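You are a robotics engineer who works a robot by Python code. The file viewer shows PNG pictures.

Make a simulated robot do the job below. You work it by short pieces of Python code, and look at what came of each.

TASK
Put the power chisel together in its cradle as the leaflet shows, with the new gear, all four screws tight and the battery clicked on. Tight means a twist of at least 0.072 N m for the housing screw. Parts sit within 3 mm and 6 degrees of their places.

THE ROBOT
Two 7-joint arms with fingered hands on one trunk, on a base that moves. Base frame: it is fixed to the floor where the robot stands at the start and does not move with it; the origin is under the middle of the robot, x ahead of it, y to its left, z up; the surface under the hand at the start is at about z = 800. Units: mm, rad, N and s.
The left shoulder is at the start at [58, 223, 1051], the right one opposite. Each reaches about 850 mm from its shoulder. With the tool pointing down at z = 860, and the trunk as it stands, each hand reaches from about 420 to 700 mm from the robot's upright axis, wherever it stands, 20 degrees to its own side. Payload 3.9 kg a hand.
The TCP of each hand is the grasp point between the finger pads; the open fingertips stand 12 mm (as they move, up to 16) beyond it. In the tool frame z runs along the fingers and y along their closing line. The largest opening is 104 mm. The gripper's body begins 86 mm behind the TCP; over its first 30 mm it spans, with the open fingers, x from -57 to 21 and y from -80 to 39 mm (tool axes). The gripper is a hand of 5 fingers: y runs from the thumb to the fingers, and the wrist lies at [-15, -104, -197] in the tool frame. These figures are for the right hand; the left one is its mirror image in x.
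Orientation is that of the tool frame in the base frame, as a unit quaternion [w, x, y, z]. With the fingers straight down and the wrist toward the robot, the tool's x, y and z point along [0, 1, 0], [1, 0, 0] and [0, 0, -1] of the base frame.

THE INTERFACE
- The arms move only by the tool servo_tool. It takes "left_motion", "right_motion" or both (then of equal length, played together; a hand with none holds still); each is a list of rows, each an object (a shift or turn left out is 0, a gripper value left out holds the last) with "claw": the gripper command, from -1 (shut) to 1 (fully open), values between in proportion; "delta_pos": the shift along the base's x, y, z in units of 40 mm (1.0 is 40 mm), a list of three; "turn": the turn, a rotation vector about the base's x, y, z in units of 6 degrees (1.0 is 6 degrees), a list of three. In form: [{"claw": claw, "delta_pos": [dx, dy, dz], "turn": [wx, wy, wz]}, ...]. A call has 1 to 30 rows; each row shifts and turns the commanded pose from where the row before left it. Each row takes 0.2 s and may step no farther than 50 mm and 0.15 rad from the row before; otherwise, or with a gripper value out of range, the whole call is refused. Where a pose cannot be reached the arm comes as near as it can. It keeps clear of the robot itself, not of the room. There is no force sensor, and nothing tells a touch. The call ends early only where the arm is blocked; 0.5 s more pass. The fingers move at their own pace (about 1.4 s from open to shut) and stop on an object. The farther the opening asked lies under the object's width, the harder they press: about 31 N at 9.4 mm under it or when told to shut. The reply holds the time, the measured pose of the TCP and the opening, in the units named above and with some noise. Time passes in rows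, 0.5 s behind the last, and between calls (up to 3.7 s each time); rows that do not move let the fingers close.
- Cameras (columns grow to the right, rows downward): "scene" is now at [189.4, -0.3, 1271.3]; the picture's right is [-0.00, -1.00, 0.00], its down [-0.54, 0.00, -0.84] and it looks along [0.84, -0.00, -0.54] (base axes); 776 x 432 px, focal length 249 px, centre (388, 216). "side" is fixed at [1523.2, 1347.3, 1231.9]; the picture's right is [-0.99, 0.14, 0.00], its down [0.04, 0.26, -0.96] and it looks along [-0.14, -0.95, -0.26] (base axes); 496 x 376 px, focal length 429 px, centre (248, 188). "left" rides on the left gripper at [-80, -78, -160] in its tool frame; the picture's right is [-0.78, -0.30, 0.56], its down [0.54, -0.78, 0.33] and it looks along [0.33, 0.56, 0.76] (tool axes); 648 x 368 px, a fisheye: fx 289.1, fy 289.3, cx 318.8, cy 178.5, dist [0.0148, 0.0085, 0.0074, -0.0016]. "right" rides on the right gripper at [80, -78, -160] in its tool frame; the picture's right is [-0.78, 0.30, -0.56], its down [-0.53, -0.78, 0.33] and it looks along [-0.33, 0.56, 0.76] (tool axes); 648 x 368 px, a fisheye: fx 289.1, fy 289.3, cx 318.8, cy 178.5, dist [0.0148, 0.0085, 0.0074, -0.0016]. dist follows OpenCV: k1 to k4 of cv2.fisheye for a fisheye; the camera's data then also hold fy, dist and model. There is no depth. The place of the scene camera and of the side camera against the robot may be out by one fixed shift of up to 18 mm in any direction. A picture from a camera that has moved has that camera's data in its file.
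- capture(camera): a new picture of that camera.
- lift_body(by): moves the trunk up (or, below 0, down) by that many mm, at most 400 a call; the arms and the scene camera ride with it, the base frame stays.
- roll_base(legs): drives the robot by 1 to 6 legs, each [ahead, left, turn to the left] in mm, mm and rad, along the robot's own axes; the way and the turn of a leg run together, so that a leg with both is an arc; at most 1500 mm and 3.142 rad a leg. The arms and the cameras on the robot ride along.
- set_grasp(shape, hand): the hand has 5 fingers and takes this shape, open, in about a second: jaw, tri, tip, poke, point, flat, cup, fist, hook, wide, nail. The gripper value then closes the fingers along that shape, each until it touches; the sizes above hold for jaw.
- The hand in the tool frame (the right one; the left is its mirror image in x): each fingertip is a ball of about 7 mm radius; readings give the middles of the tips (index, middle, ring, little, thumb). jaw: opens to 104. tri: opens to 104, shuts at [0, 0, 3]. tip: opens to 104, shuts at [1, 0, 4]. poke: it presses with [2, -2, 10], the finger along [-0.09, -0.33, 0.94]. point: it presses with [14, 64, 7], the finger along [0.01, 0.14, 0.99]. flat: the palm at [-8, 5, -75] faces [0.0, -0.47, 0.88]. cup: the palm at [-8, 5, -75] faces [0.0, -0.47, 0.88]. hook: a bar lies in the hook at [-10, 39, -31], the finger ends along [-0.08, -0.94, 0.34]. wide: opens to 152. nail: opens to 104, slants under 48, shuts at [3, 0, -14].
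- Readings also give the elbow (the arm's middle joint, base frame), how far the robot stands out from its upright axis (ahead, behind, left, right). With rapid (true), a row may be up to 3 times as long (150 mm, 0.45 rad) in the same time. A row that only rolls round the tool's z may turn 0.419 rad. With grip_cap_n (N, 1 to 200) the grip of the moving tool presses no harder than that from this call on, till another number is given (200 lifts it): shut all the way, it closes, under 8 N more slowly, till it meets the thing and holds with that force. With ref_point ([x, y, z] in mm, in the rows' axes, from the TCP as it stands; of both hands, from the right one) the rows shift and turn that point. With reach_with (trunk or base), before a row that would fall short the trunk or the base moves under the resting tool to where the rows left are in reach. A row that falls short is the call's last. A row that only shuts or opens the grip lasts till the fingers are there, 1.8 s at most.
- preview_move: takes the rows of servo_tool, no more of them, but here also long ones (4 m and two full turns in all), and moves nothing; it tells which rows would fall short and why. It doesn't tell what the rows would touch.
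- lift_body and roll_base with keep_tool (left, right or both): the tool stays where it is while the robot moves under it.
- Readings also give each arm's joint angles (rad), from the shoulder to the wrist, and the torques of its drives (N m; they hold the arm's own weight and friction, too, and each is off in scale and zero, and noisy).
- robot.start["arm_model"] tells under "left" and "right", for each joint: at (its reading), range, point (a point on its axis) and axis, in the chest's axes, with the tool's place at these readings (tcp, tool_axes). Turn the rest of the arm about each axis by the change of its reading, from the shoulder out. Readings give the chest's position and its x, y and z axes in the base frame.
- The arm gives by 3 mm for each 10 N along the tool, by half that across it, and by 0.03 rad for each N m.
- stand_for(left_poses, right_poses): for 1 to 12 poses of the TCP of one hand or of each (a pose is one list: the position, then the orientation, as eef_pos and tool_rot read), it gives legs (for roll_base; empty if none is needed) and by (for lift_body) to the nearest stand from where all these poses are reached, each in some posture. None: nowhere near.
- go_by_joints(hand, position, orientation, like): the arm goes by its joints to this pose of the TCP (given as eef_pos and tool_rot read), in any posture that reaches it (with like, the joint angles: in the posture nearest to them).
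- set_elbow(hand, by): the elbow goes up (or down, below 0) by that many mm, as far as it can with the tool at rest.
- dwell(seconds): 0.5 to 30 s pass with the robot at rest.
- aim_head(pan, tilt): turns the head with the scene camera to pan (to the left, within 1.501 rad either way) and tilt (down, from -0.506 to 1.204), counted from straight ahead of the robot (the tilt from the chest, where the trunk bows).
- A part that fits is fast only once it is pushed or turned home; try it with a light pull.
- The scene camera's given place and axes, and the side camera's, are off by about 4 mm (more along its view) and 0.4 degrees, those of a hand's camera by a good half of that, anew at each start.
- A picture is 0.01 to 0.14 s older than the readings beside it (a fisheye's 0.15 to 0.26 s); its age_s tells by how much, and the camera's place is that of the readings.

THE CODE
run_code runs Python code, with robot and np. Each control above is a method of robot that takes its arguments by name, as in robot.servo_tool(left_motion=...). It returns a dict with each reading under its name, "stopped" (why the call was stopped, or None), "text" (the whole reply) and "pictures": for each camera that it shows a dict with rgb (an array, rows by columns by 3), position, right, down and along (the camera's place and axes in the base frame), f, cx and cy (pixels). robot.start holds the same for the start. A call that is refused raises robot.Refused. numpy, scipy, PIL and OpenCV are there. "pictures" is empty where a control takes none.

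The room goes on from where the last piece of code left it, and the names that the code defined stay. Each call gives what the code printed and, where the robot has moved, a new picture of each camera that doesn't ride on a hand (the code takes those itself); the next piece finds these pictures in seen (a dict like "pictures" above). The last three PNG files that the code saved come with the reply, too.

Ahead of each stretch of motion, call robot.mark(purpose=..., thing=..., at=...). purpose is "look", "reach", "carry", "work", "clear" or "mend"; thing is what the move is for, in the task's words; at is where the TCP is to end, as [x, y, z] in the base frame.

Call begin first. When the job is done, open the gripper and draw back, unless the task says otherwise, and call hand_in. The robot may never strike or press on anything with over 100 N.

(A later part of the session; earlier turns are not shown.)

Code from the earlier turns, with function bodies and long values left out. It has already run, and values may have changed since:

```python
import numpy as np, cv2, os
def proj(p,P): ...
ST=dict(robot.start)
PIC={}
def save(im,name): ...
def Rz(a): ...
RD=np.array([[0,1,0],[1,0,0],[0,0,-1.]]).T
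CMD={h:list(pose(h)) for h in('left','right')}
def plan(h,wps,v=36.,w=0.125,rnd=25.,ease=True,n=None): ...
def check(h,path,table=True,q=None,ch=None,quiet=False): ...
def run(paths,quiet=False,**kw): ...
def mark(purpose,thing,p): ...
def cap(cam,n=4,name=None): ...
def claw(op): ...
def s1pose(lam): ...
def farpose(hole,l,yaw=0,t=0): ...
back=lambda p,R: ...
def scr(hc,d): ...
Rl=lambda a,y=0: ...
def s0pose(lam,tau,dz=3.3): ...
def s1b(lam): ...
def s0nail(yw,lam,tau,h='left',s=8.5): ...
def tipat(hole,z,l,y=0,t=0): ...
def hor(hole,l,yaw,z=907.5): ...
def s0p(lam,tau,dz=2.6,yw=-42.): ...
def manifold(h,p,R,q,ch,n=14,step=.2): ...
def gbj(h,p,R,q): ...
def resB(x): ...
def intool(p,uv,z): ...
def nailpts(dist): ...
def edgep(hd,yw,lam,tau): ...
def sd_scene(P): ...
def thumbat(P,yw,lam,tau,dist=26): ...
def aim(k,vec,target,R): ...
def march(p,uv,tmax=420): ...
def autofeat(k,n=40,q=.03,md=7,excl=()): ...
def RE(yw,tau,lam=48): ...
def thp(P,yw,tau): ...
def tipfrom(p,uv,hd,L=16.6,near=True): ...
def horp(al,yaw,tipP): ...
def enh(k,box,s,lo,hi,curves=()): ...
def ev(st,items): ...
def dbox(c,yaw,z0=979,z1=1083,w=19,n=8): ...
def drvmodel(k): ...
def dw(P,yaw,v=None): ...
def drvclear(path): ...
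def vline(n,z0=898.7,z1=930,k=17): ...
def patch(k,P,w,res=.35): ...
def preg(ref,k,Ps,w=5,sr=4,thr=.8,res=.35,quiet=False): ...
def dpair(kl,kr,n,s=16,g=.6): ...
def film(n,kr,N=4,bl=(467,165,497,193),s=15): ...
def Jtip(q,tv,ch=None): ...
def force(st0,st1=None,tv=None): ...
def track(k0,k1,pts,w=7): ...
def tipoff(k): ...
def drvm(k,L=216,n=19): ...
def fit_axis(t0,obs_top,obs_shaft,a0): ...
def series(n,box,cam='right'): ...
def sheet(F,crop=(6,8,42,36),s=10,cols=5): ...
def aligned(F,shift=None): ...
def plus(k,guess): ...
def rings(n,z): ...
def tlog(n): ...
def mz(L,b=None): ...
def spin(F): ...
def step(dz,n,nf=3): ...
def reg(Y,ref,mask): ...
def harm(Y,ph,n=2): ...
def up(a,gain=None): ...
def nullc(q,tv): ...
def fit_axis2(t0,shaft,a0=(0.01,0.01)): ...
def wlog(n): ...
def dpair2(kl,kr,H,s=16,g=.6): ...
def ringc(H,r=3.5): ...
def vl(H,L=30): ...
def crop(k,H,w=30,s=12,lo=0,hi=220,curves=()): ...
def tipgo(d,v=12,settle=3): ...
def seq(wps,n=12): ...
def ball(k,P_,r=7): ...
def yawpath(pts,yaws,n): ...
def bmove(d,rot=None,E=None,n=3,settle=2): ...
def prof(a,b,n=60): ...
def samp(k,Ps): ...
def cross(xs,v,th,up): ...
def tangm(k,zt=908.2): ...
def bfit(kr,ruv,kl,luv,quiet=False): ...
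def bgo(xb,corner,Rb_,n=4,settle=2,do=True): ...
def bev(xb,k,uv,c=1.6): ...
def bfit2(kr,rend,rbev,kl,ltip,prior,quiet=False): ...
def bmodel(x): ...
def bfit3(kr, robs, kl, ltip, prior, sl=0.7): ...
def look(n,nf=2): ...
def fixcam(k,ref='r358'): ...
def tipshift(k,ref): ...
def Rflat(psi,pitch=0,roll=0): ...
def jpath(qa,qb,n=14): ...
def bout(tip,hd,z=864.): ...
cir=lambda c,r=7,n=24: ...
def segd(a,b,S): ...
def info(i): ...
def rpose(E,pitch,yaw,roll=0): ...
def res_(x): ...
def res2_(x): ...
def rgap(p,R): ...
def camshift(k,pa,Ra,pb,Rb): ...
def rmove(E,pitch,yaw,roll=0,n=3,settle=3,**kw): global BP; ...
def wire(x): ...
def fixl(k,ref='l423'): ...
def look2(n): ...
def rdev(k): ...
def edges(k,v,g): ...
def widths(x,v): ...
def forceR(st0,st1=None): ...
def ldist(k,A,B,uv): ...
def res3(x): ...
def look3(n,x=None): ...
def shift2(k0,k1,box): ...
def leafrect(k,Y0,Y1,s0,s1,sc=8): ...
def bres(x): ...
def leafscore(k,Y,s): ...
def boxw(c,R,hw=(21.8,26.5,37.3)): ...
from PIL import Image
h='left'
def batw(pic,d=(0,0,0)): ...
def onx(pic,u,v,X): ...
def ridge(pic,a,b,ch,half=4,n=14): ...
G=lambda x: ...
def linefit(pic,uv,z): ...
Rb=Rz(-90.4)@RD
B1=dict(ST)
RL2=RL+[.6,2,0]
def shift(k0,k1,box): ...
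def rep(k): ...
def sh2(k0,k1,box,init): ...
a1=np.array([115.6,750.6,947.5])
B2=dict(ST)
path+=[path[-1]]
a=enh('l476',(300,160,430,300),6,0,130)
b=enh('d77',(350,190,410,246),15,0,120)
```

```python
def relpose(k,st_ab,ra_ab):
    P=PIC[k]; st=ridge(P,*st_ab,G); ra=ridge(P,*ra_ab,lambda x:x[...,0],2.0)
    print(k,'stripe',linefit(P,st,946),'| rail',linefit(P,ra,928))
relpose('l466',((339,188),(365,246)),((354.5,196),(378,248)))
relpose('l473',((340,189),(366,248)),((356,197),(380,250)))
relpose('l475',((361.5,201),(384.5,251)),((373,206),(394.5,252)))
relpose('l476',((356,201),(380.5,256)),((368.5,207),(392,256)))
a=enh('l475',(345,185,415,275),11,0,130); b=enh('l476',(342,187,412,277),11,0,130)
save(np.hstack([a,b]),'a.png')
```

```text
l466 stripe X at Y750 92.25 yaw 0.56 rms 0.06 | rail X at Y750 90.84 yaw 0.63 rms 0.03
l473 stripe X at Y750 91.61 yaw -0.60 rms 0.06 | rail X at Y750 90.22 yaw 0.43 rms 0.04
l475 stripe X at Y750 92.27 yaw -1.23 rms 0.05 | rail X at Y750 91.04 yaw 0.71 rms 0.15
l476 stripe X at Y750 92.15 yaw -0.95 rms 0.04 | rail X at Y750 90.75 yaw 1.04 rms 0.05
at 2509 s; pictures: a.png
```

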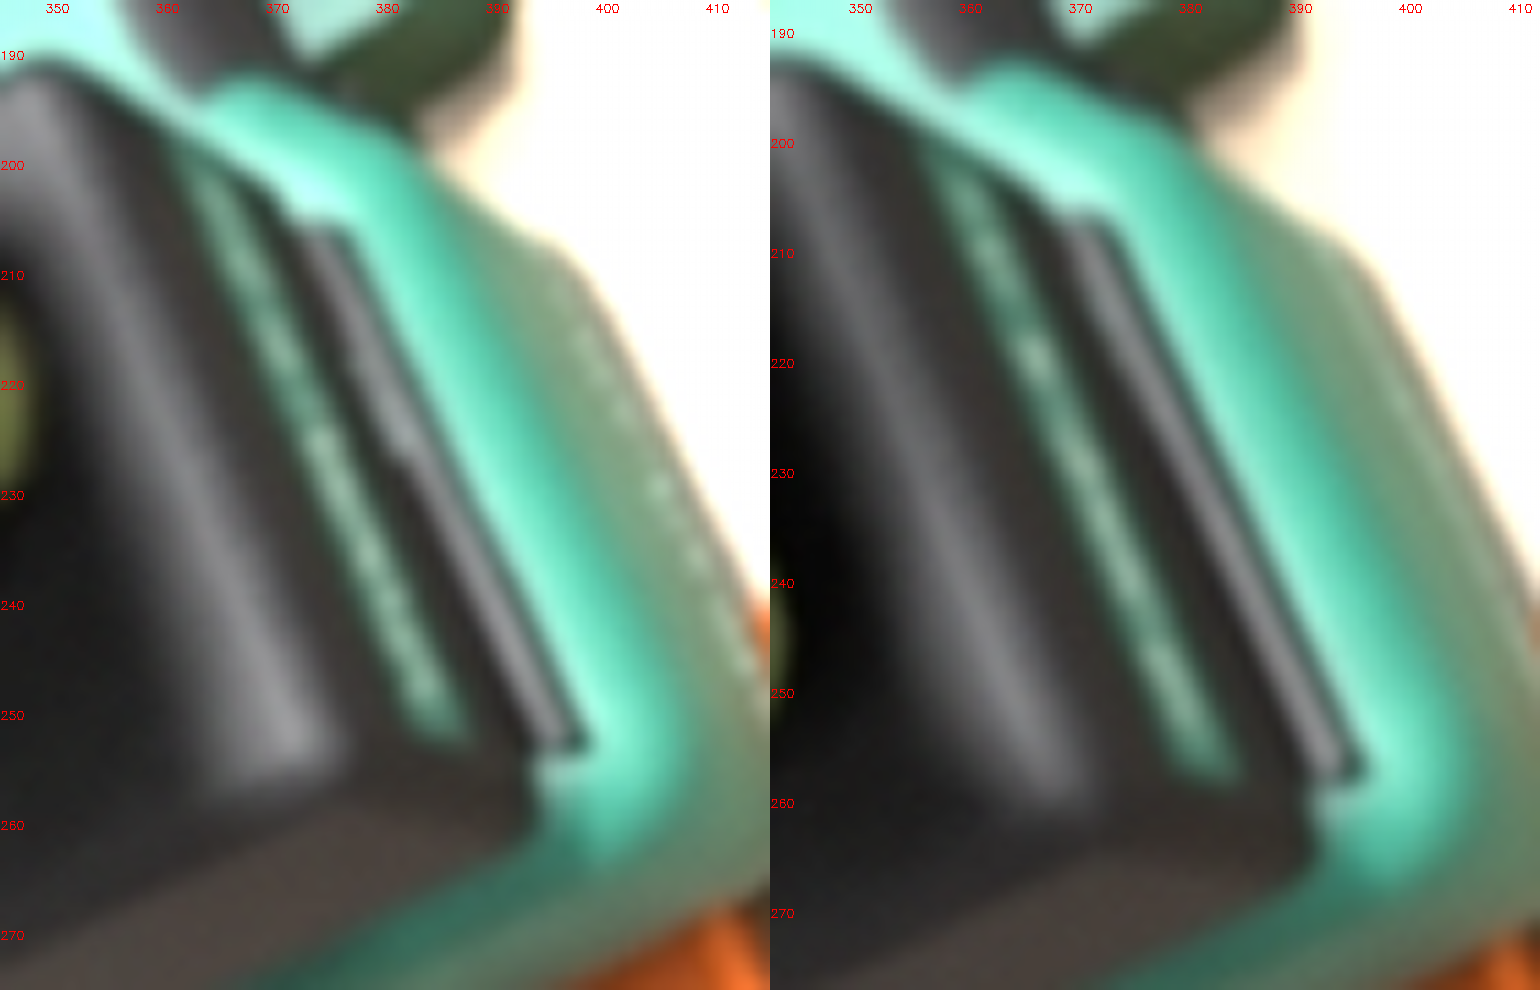

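```python
relpose('l465',((339,188),(365,246)),((354.5,196),(378,248)))
relpose('l467',((340,188),(366,245)),((355.5,196),(379,248)))
relpose('l471',((341,189),(367,248)),((357,197),(381,250)))
relpose('l472',((340,189),(366,248)),((356,197),(380,250)))
relpose('l473',((340,189),(366,248)),((356,197),(380,250)))
relpose('l474',((340,189),(366,248)),((356,197),(380,250)))
save(np.hstack([enh(k,(325,170,400,285),7,0,130) for k in('l466','l473','l474')]),'a.png')
```

```text
l465 stripe X at Y750 91.99 yaw 0.39 rms 0.05 | rail X at Y750 90.55 yaw 0.51 rms 0.03
l467 stripe X at Y750 92.72 yaw 0.36 rms 0.04 | rail X at Y750 91.23 yaw 0.53 rms 0.02
l471 stripe X at Y750 92.98 yaw -0.50 rms 0.08 | rail X at Y750 91.62 yaw 0.74 rms 0.08
l472 stripe X at Y750 92.96 yaw -0.46 rms 0.07 | rail X at Y750 91.55 yaw 0.59 rms 0.04
l473 stripe X at Y750 91.61 yaw -0.60 rms 0.06 | rail X at Y750 90.22 yaw 0.43 rms 0.04
l474 stripe X at Y750 91.40 yaw -1.14 rms 0.07 | rail X at Y750 90.21 yaw 0.54 rms 0.07
at 2509 s; pictures: a.png
```

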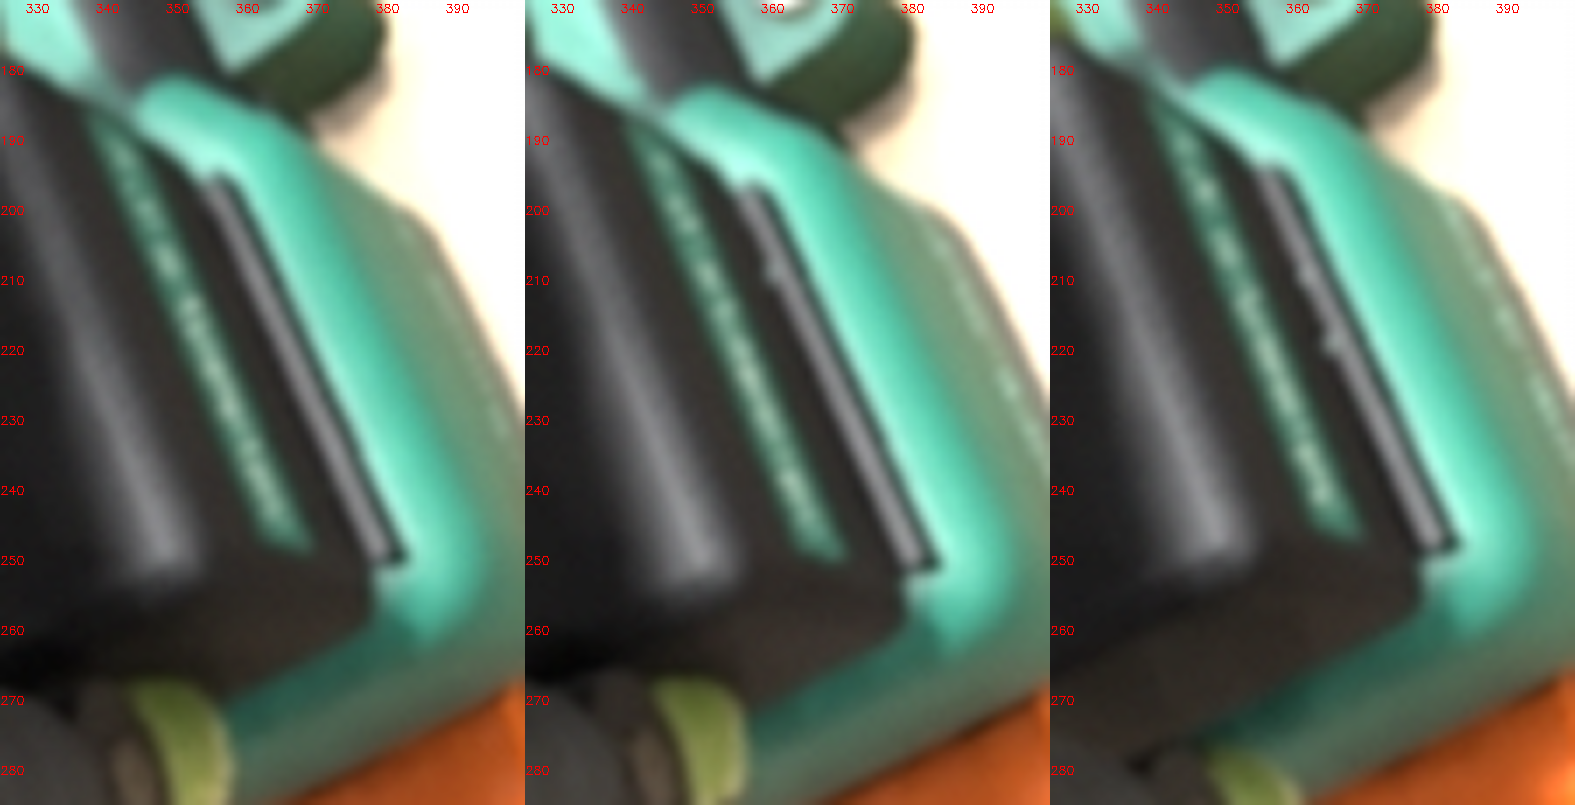

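```python
path=plan(h,[((115.2,750.5,951),Rb,None,2.5)]); path+=[path[-1]]
run({h:path})
print(force(B2,tv=np.array([0,0,5.]))[0],ST['left_fingertips'])
p=cap('left',6,'l477'); d=cap('side',8,'d78')
print('battery',sh2('d76','d78',(378,216,392,232),(0,0)),'housing',sh2('d76','d78',(380,236,406,249),(0,0)))
a=enh('l477',(300,160,430,300),6,0,130)
b=enh('d78',(350,190,410,246),15,0,120)
save(np.hstack([a,b]),'a.png')
```

```text
left at [114.64 745.25 966.5 ] rot [  0.92  -0.13 -90.35] err [-0.56 -5.25 15.5 ] [0.5, -0.67, 0.05] open 0.0 q [  99.   96. -108.  126.  106.  -52.  -40.] elbow [ -37. 1095. 1204.] t 2512.5
[-3.5 -5.2 34.8] [[-3.3, -17.6, -7.6], [9.2, -13.6, -7.2], [25.2, -3.8, -64.2], [37.3, -6.0, -71.2], [0.9, 22.5, -11.2]]
battery (array([ 0.18, -0.18], dtype=float32), 0.982) housing (array([-0.02, -0.05], dtype=float32), 0.969)
at 2520 s; pictures: scene, side, a.png
```

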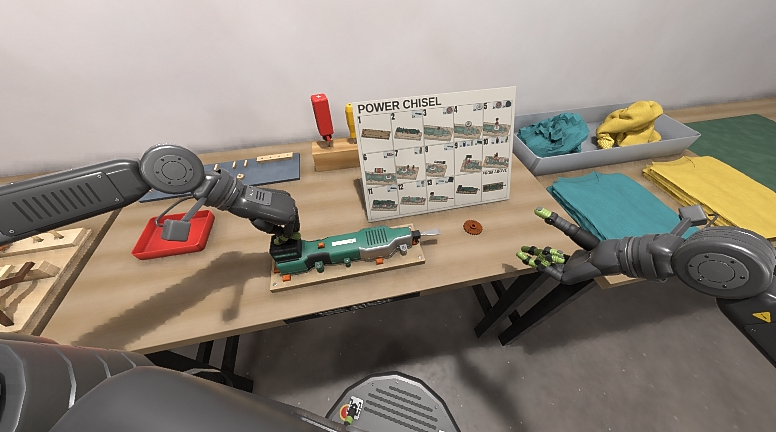

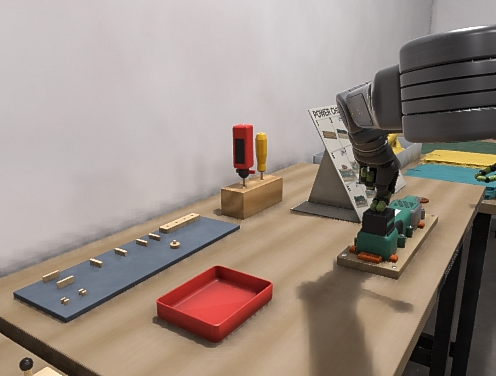

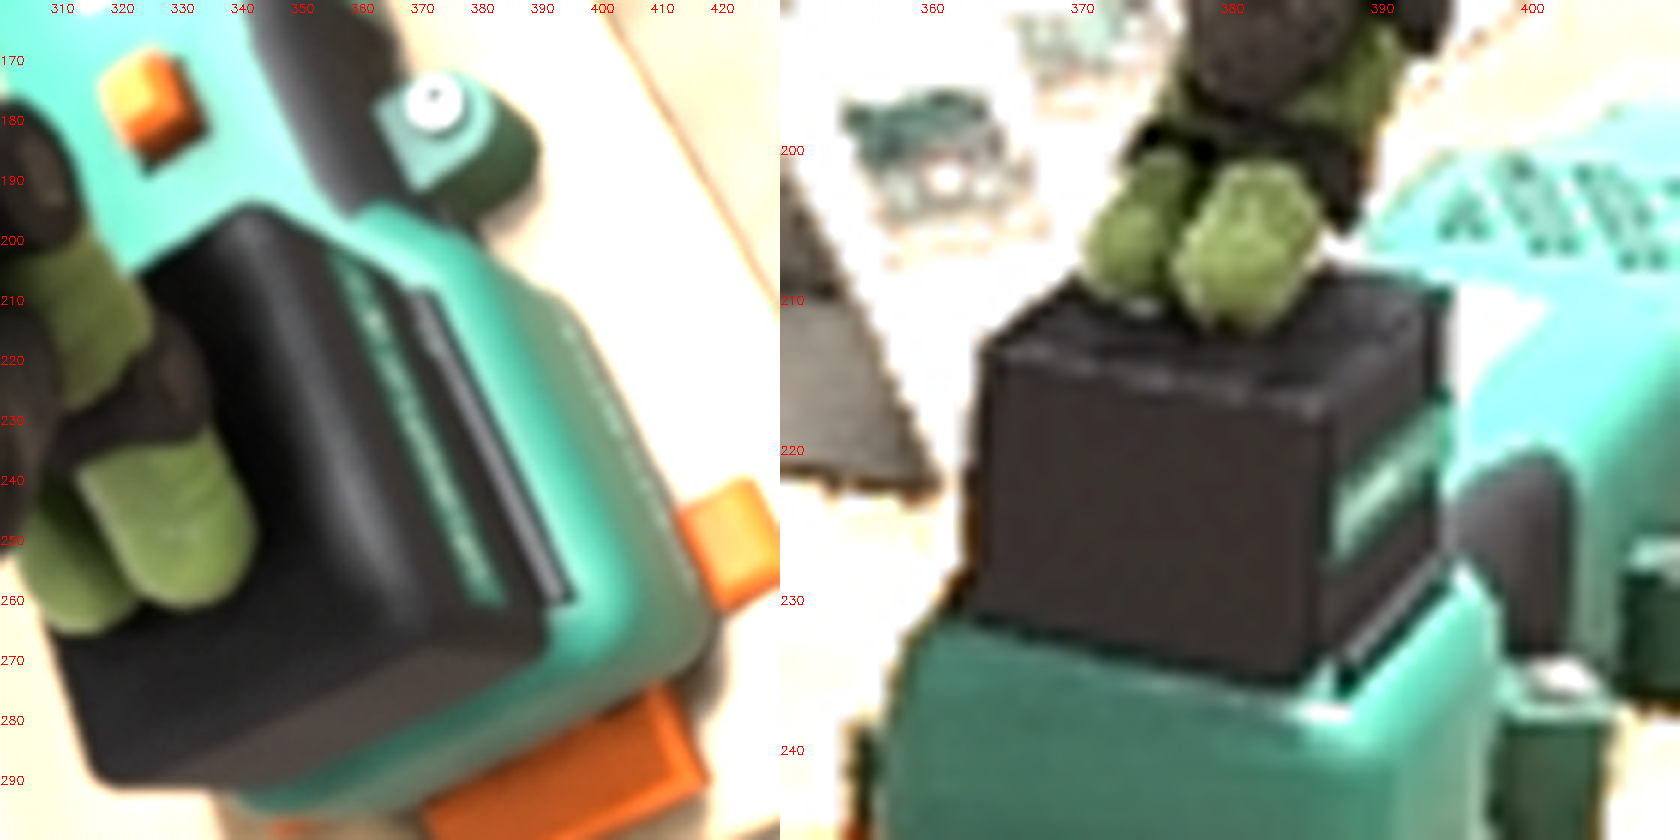

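```python
up=np.array([108,765,1010.])
mark('clear','battery',up)
path=plan(h,[((115.2,749.5,968),Rb,None,4),((115.2,750,988),Rb,None,6),(up,Rb,claw(60),7)]); path+=[path[-1]]
run({h:path})
print(ST['left_fingertips'])
p=cap('left',8,'l478'); d=cap('side',8,'d79'); s=cap('scene',8,'s63')
print('battery',sh2('d76','d79',(378,216,392,232),(0,0)),'housing',sh2('d76','d79',(380,236,406,249),(0,0)))
Image.fromarray(cv2.resize(p['rgb'].astype(np.uint8),None,fx=2,fy=2,interpolation=cv2.INTER_CUBIC)).save('a.png')
save(enh('s63',(255,205,460,305),7,0,230),'b.png')
```

```text
left at [ 108.72  765.24 1008.2 ] rot [ -0.    -0.   -90.35] err [ 0.72  0.24 -1.8 ] [0.0, 0.0, 0.05] open 44.4 q [ 102.  101. -101.  128.  111.  -62.  -40.] elbow [ -61. 1108. 1201.] t 2524.4
[[-9.9, 33.7, 3.5], [9.4, 35.2, 3.5], [24.8, -7.1, -55.4], [36.3, -7.6, -61.8], [-0.2, -34.2, 3.4]]
battery (array([ 0.15, -0.19], dtype=float32), 0.979) housing (array([ 0.01, -0.02], dtype=float32), 0.956)
at 2537 s; pictures: scene, side, a.png, b.png
```

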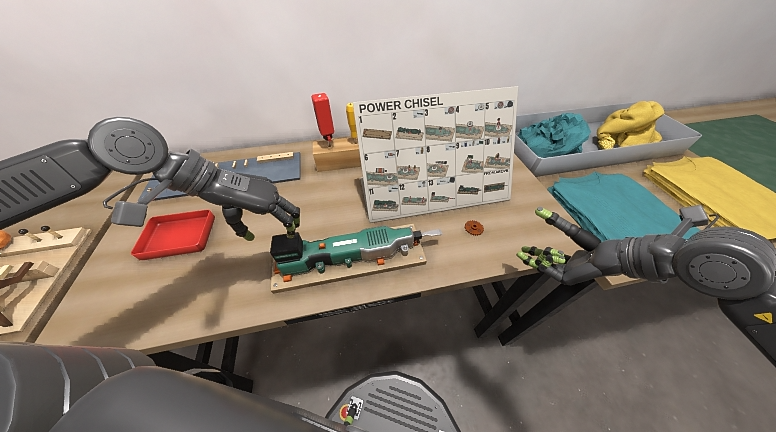

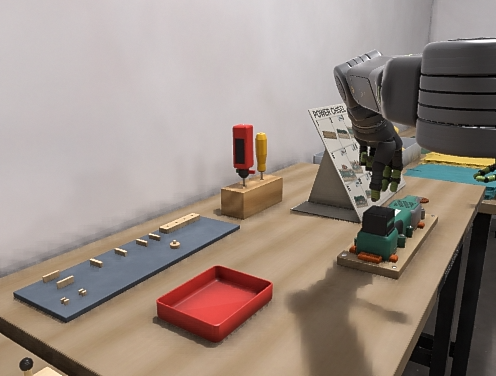

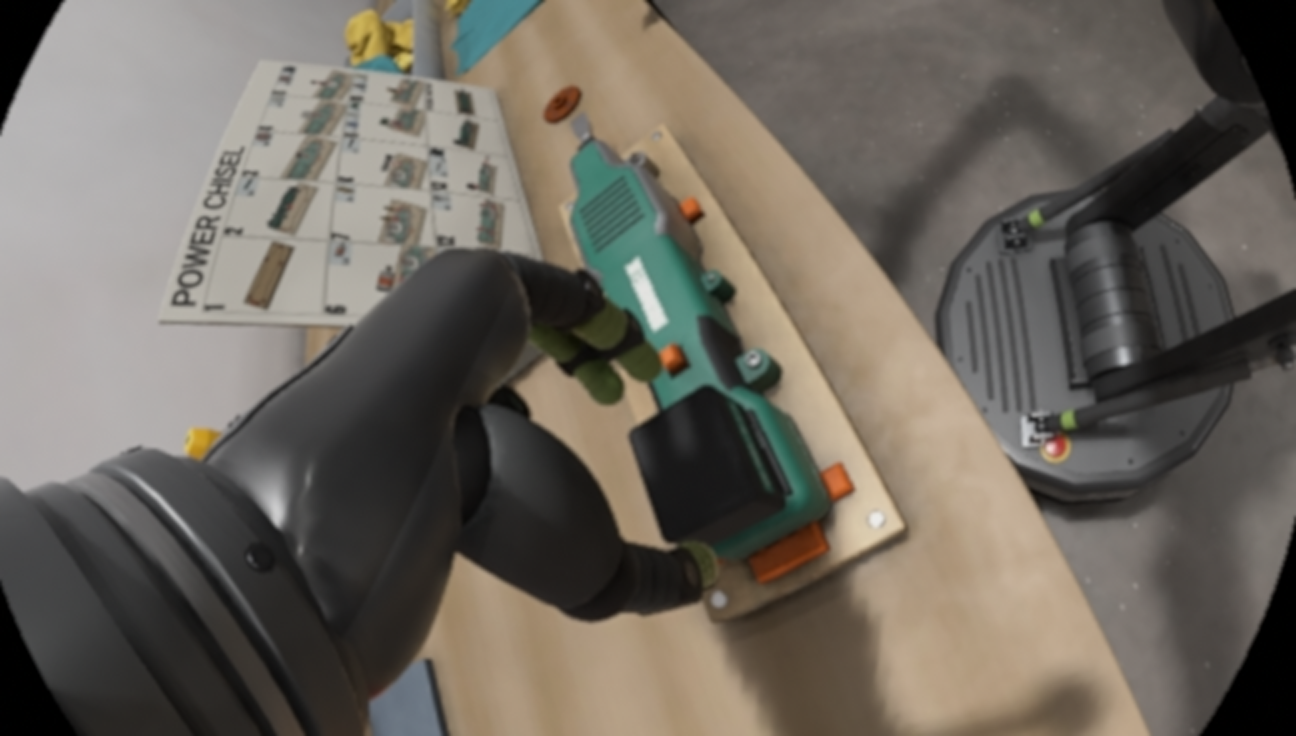

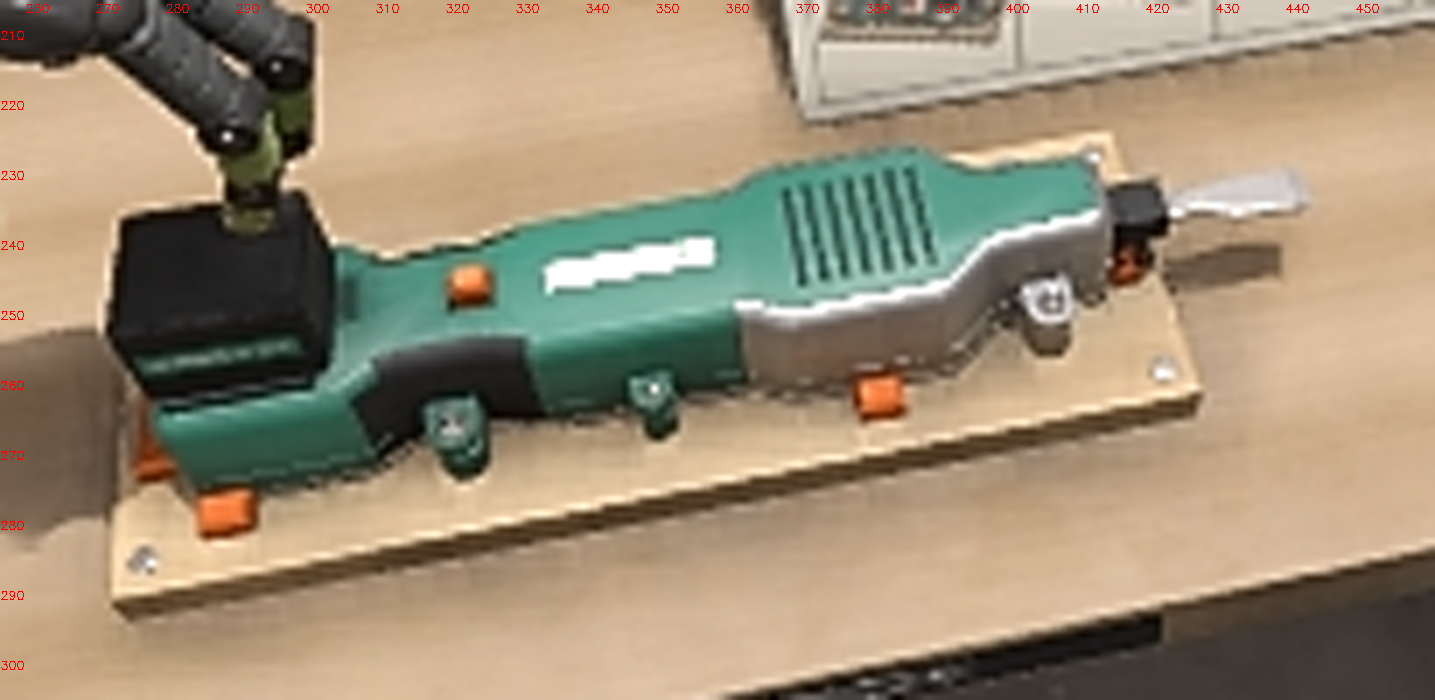

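```python
cap('right',6,'r405')
print('scene blade',sh2('s60','s63',(422,226,446,240),(0,0)),'nose',sh2('s60','s63',(396,226,422,250),(0,0)),'gear',sh2('s60','s63',(460,216,488,240),(0,0)))
a=enh('l478',(305,180,425,290),7,0,130,[boxw((115.4,751.5,924.5),np.eye(3)),RL2])
save(a,'a.png')
r0=PIC['r404']; r1=PIC['r405']; print(r0['position'],r1['position'])
uv=proj(r1,np.array([[117,397,905.],[117,449,905.]])); print(uv)
c=uv.mean(0).astype(int); bx=(max(c[0]-60,0),max(c[1]-45,0),c[0]+60,c[1]+45)
save(np.vstack([np.hstack([enh('r404',bx,6,0,230),enh('r405',bx,6,0,230)]),np.hstack([enh('s60',(390,210,450,255),12,0,230),enh('s63',(390,210,450,255),12,0,230)])]),'b.png')
```

```text
scene blade (array([ 0.84, -0.56], dtype=float32), 0.945) nose (array([-0.03, -0.42], dtype=float32), 0.99) gear (array([ 0.35, -0.51], dtype=float32), 0.992)
[  -5.51  221.58 1036.39] [ -69.39  124.77 1104.48]
[[285.81 229.99]
 [300.25 250.83]]
at 2542 s; pictures: a.png, b.png
```

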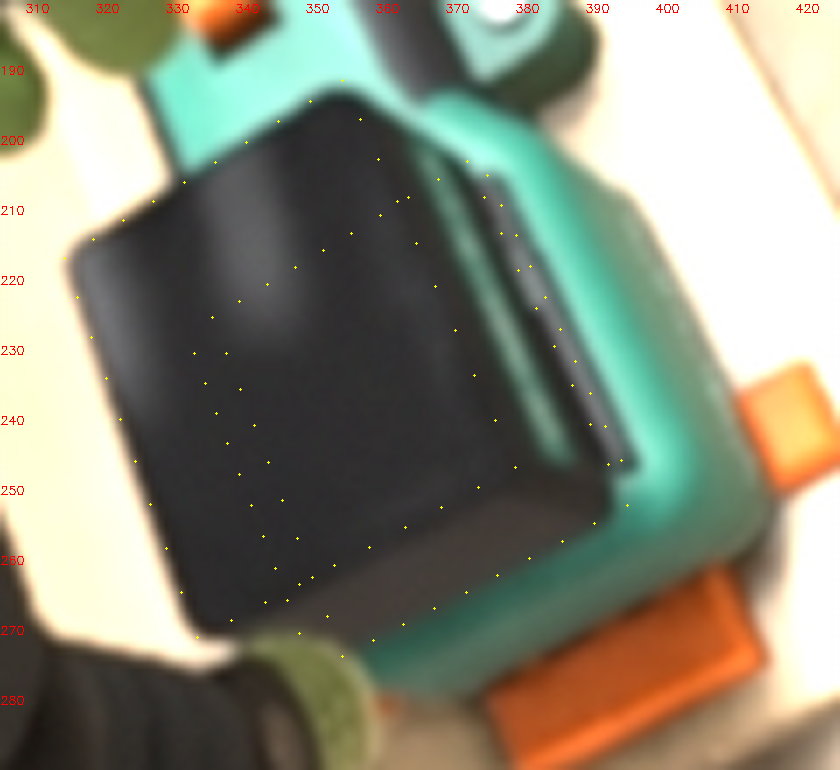

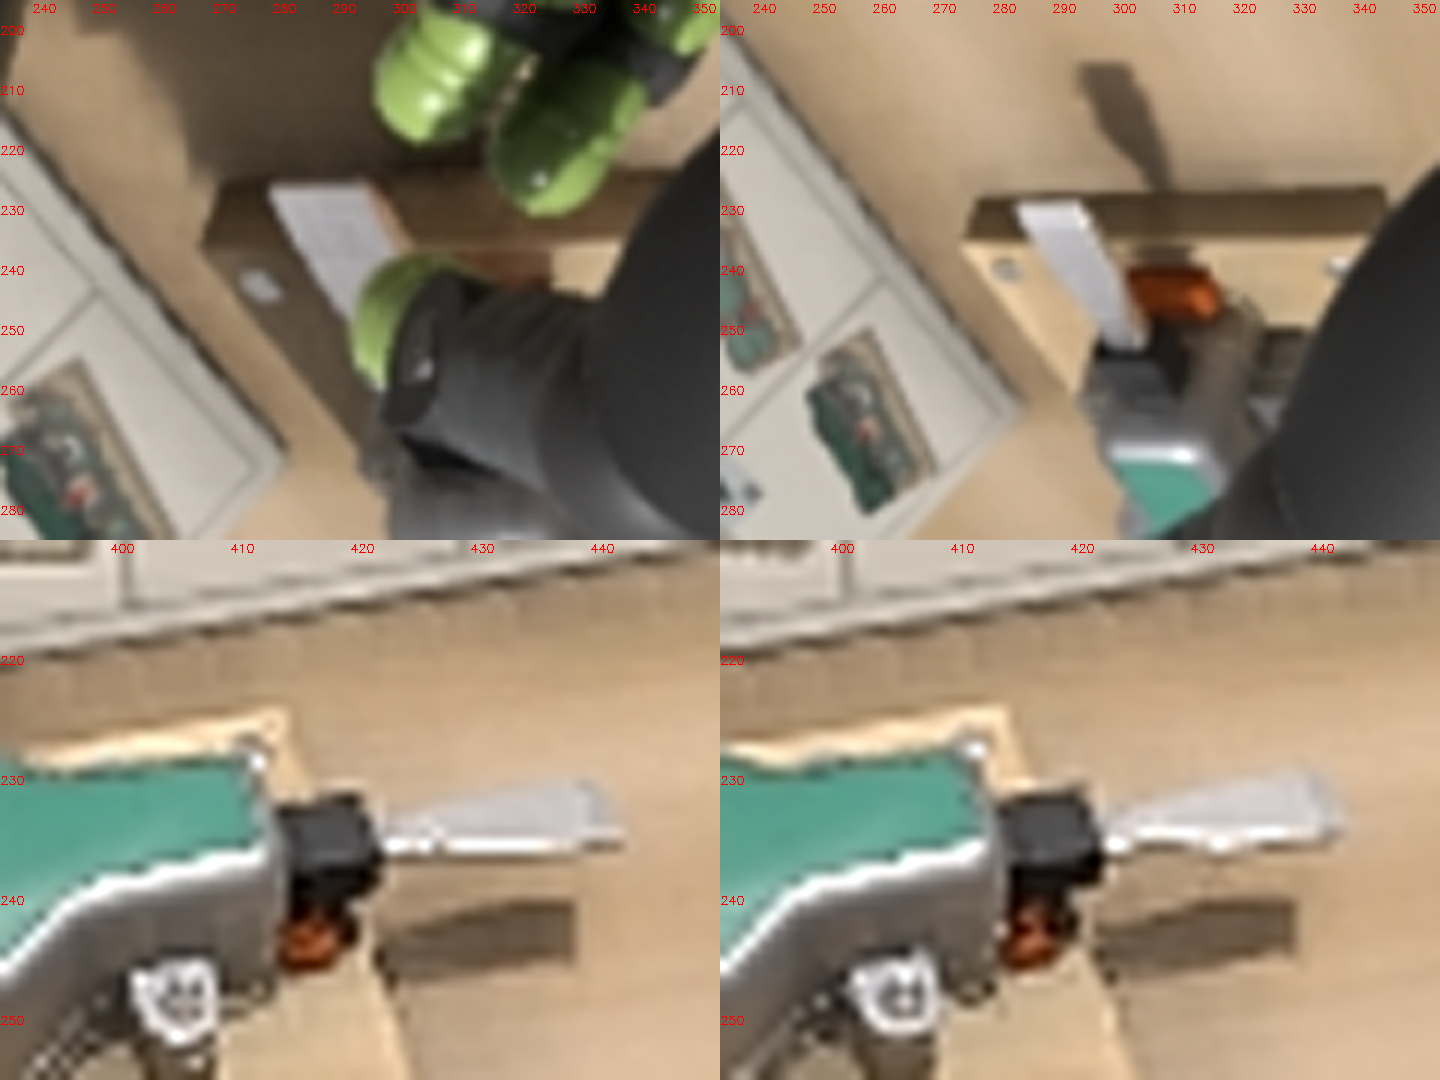

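```python
end=np.array([20,920,1030.])
path=plan(h,[((80,810,1028),Rb,claw(85),22),(end,Rz(-84)@RD,1.0,28)]); path+=[path[-1]]*2
check(h,path)
mark('clear','power chisel',end)
run({h:path})
s=cap('scene',8,'s64'); p=cap('left',6,'l479')
Image.fromarray(cv2.resize(s['rgb'].astype(np.uint8),None,fx=2,fy=2,interpolation=cv2.INTER_CUBIC)).save('a.png')
save(enh('s64',(255,205,460,305),7,0,230),'b.png')
print(ST['left_opening'],ST['right_opening'])
```

```text
left 11 rows; ik err 0.0 q [105. 136. -90. 130. 120. -85. -59.] {}
left at [  17.36  921.24 1028.3 ] rot [  0.06  -0.17 -84.26] err [-2.64  1.24 -1.7 ] [-0.06, -0.15, -0.26] open 98.4 q [106. 136. -91. 130. 119. -85. -59.] elbow [-257. 1119. 1154.] t 2544.8
98.4 97.4
at 2553 s; pictures: scene, side, a.png, b.png
```

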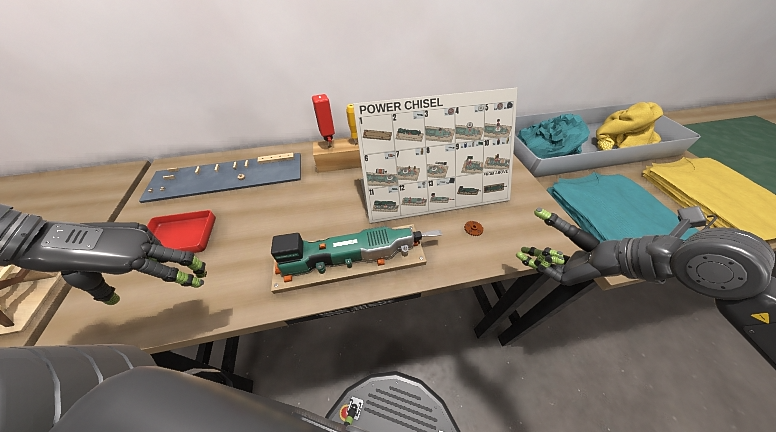

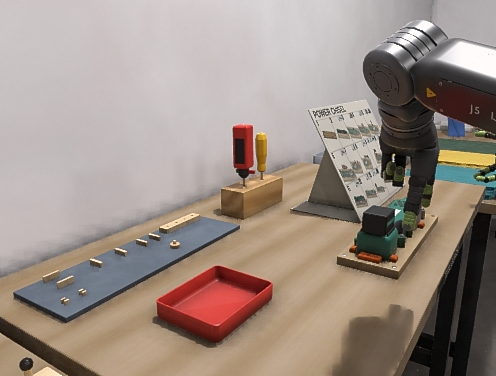

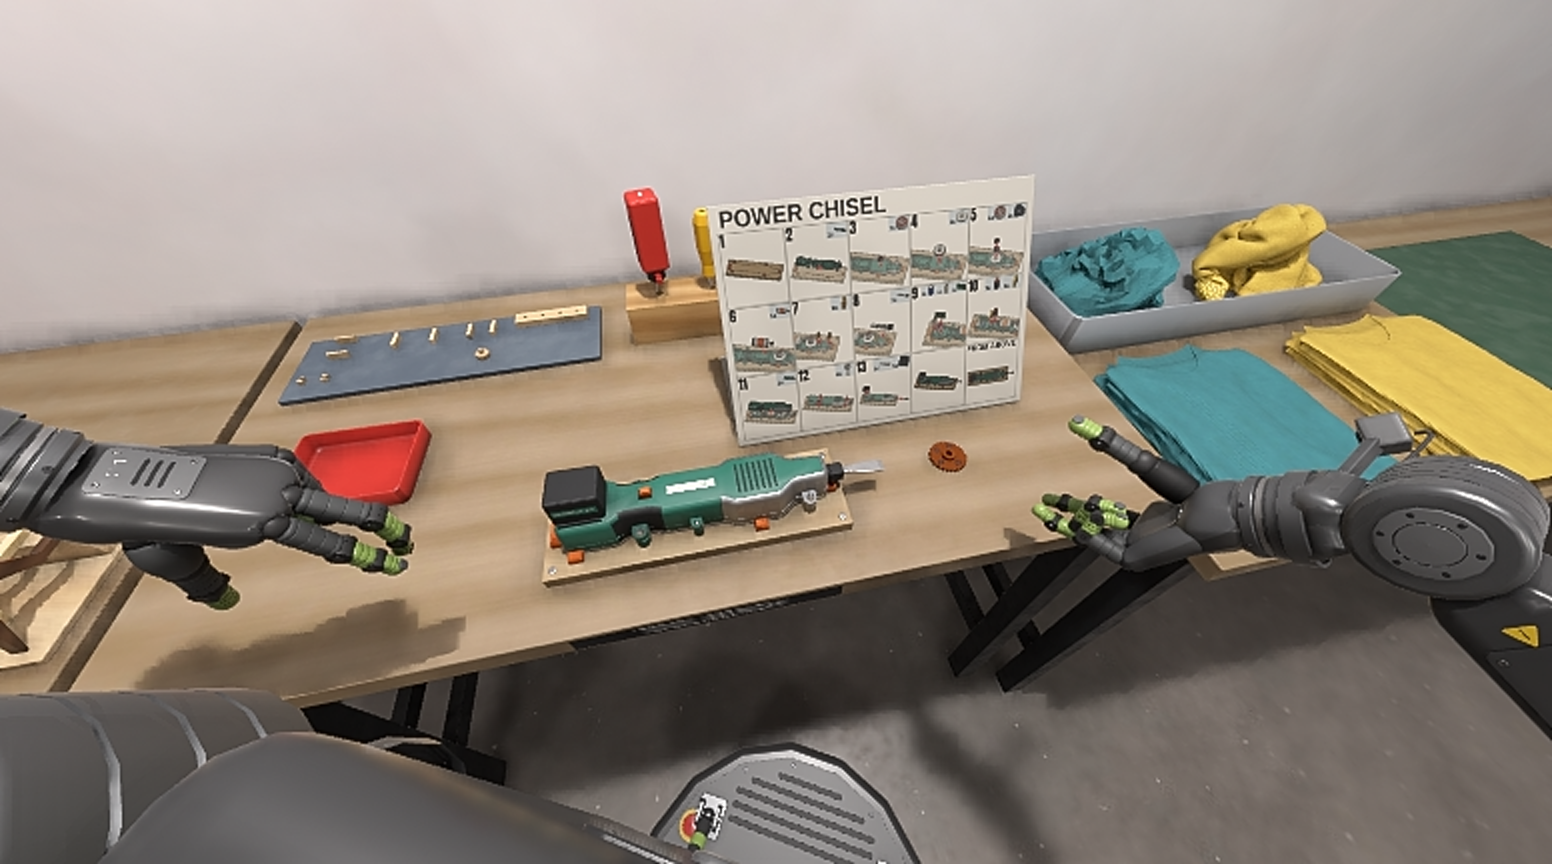

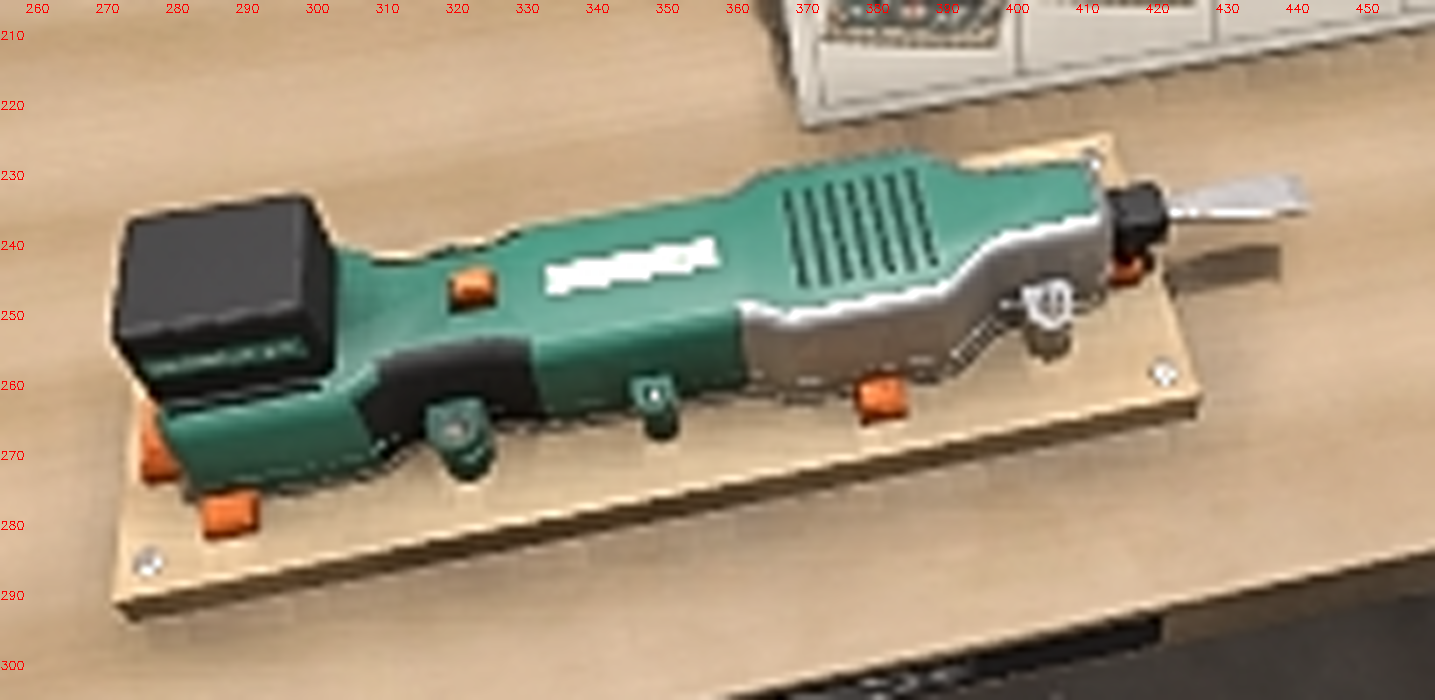

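Request:
hand_in()

```text
Handed in.
```

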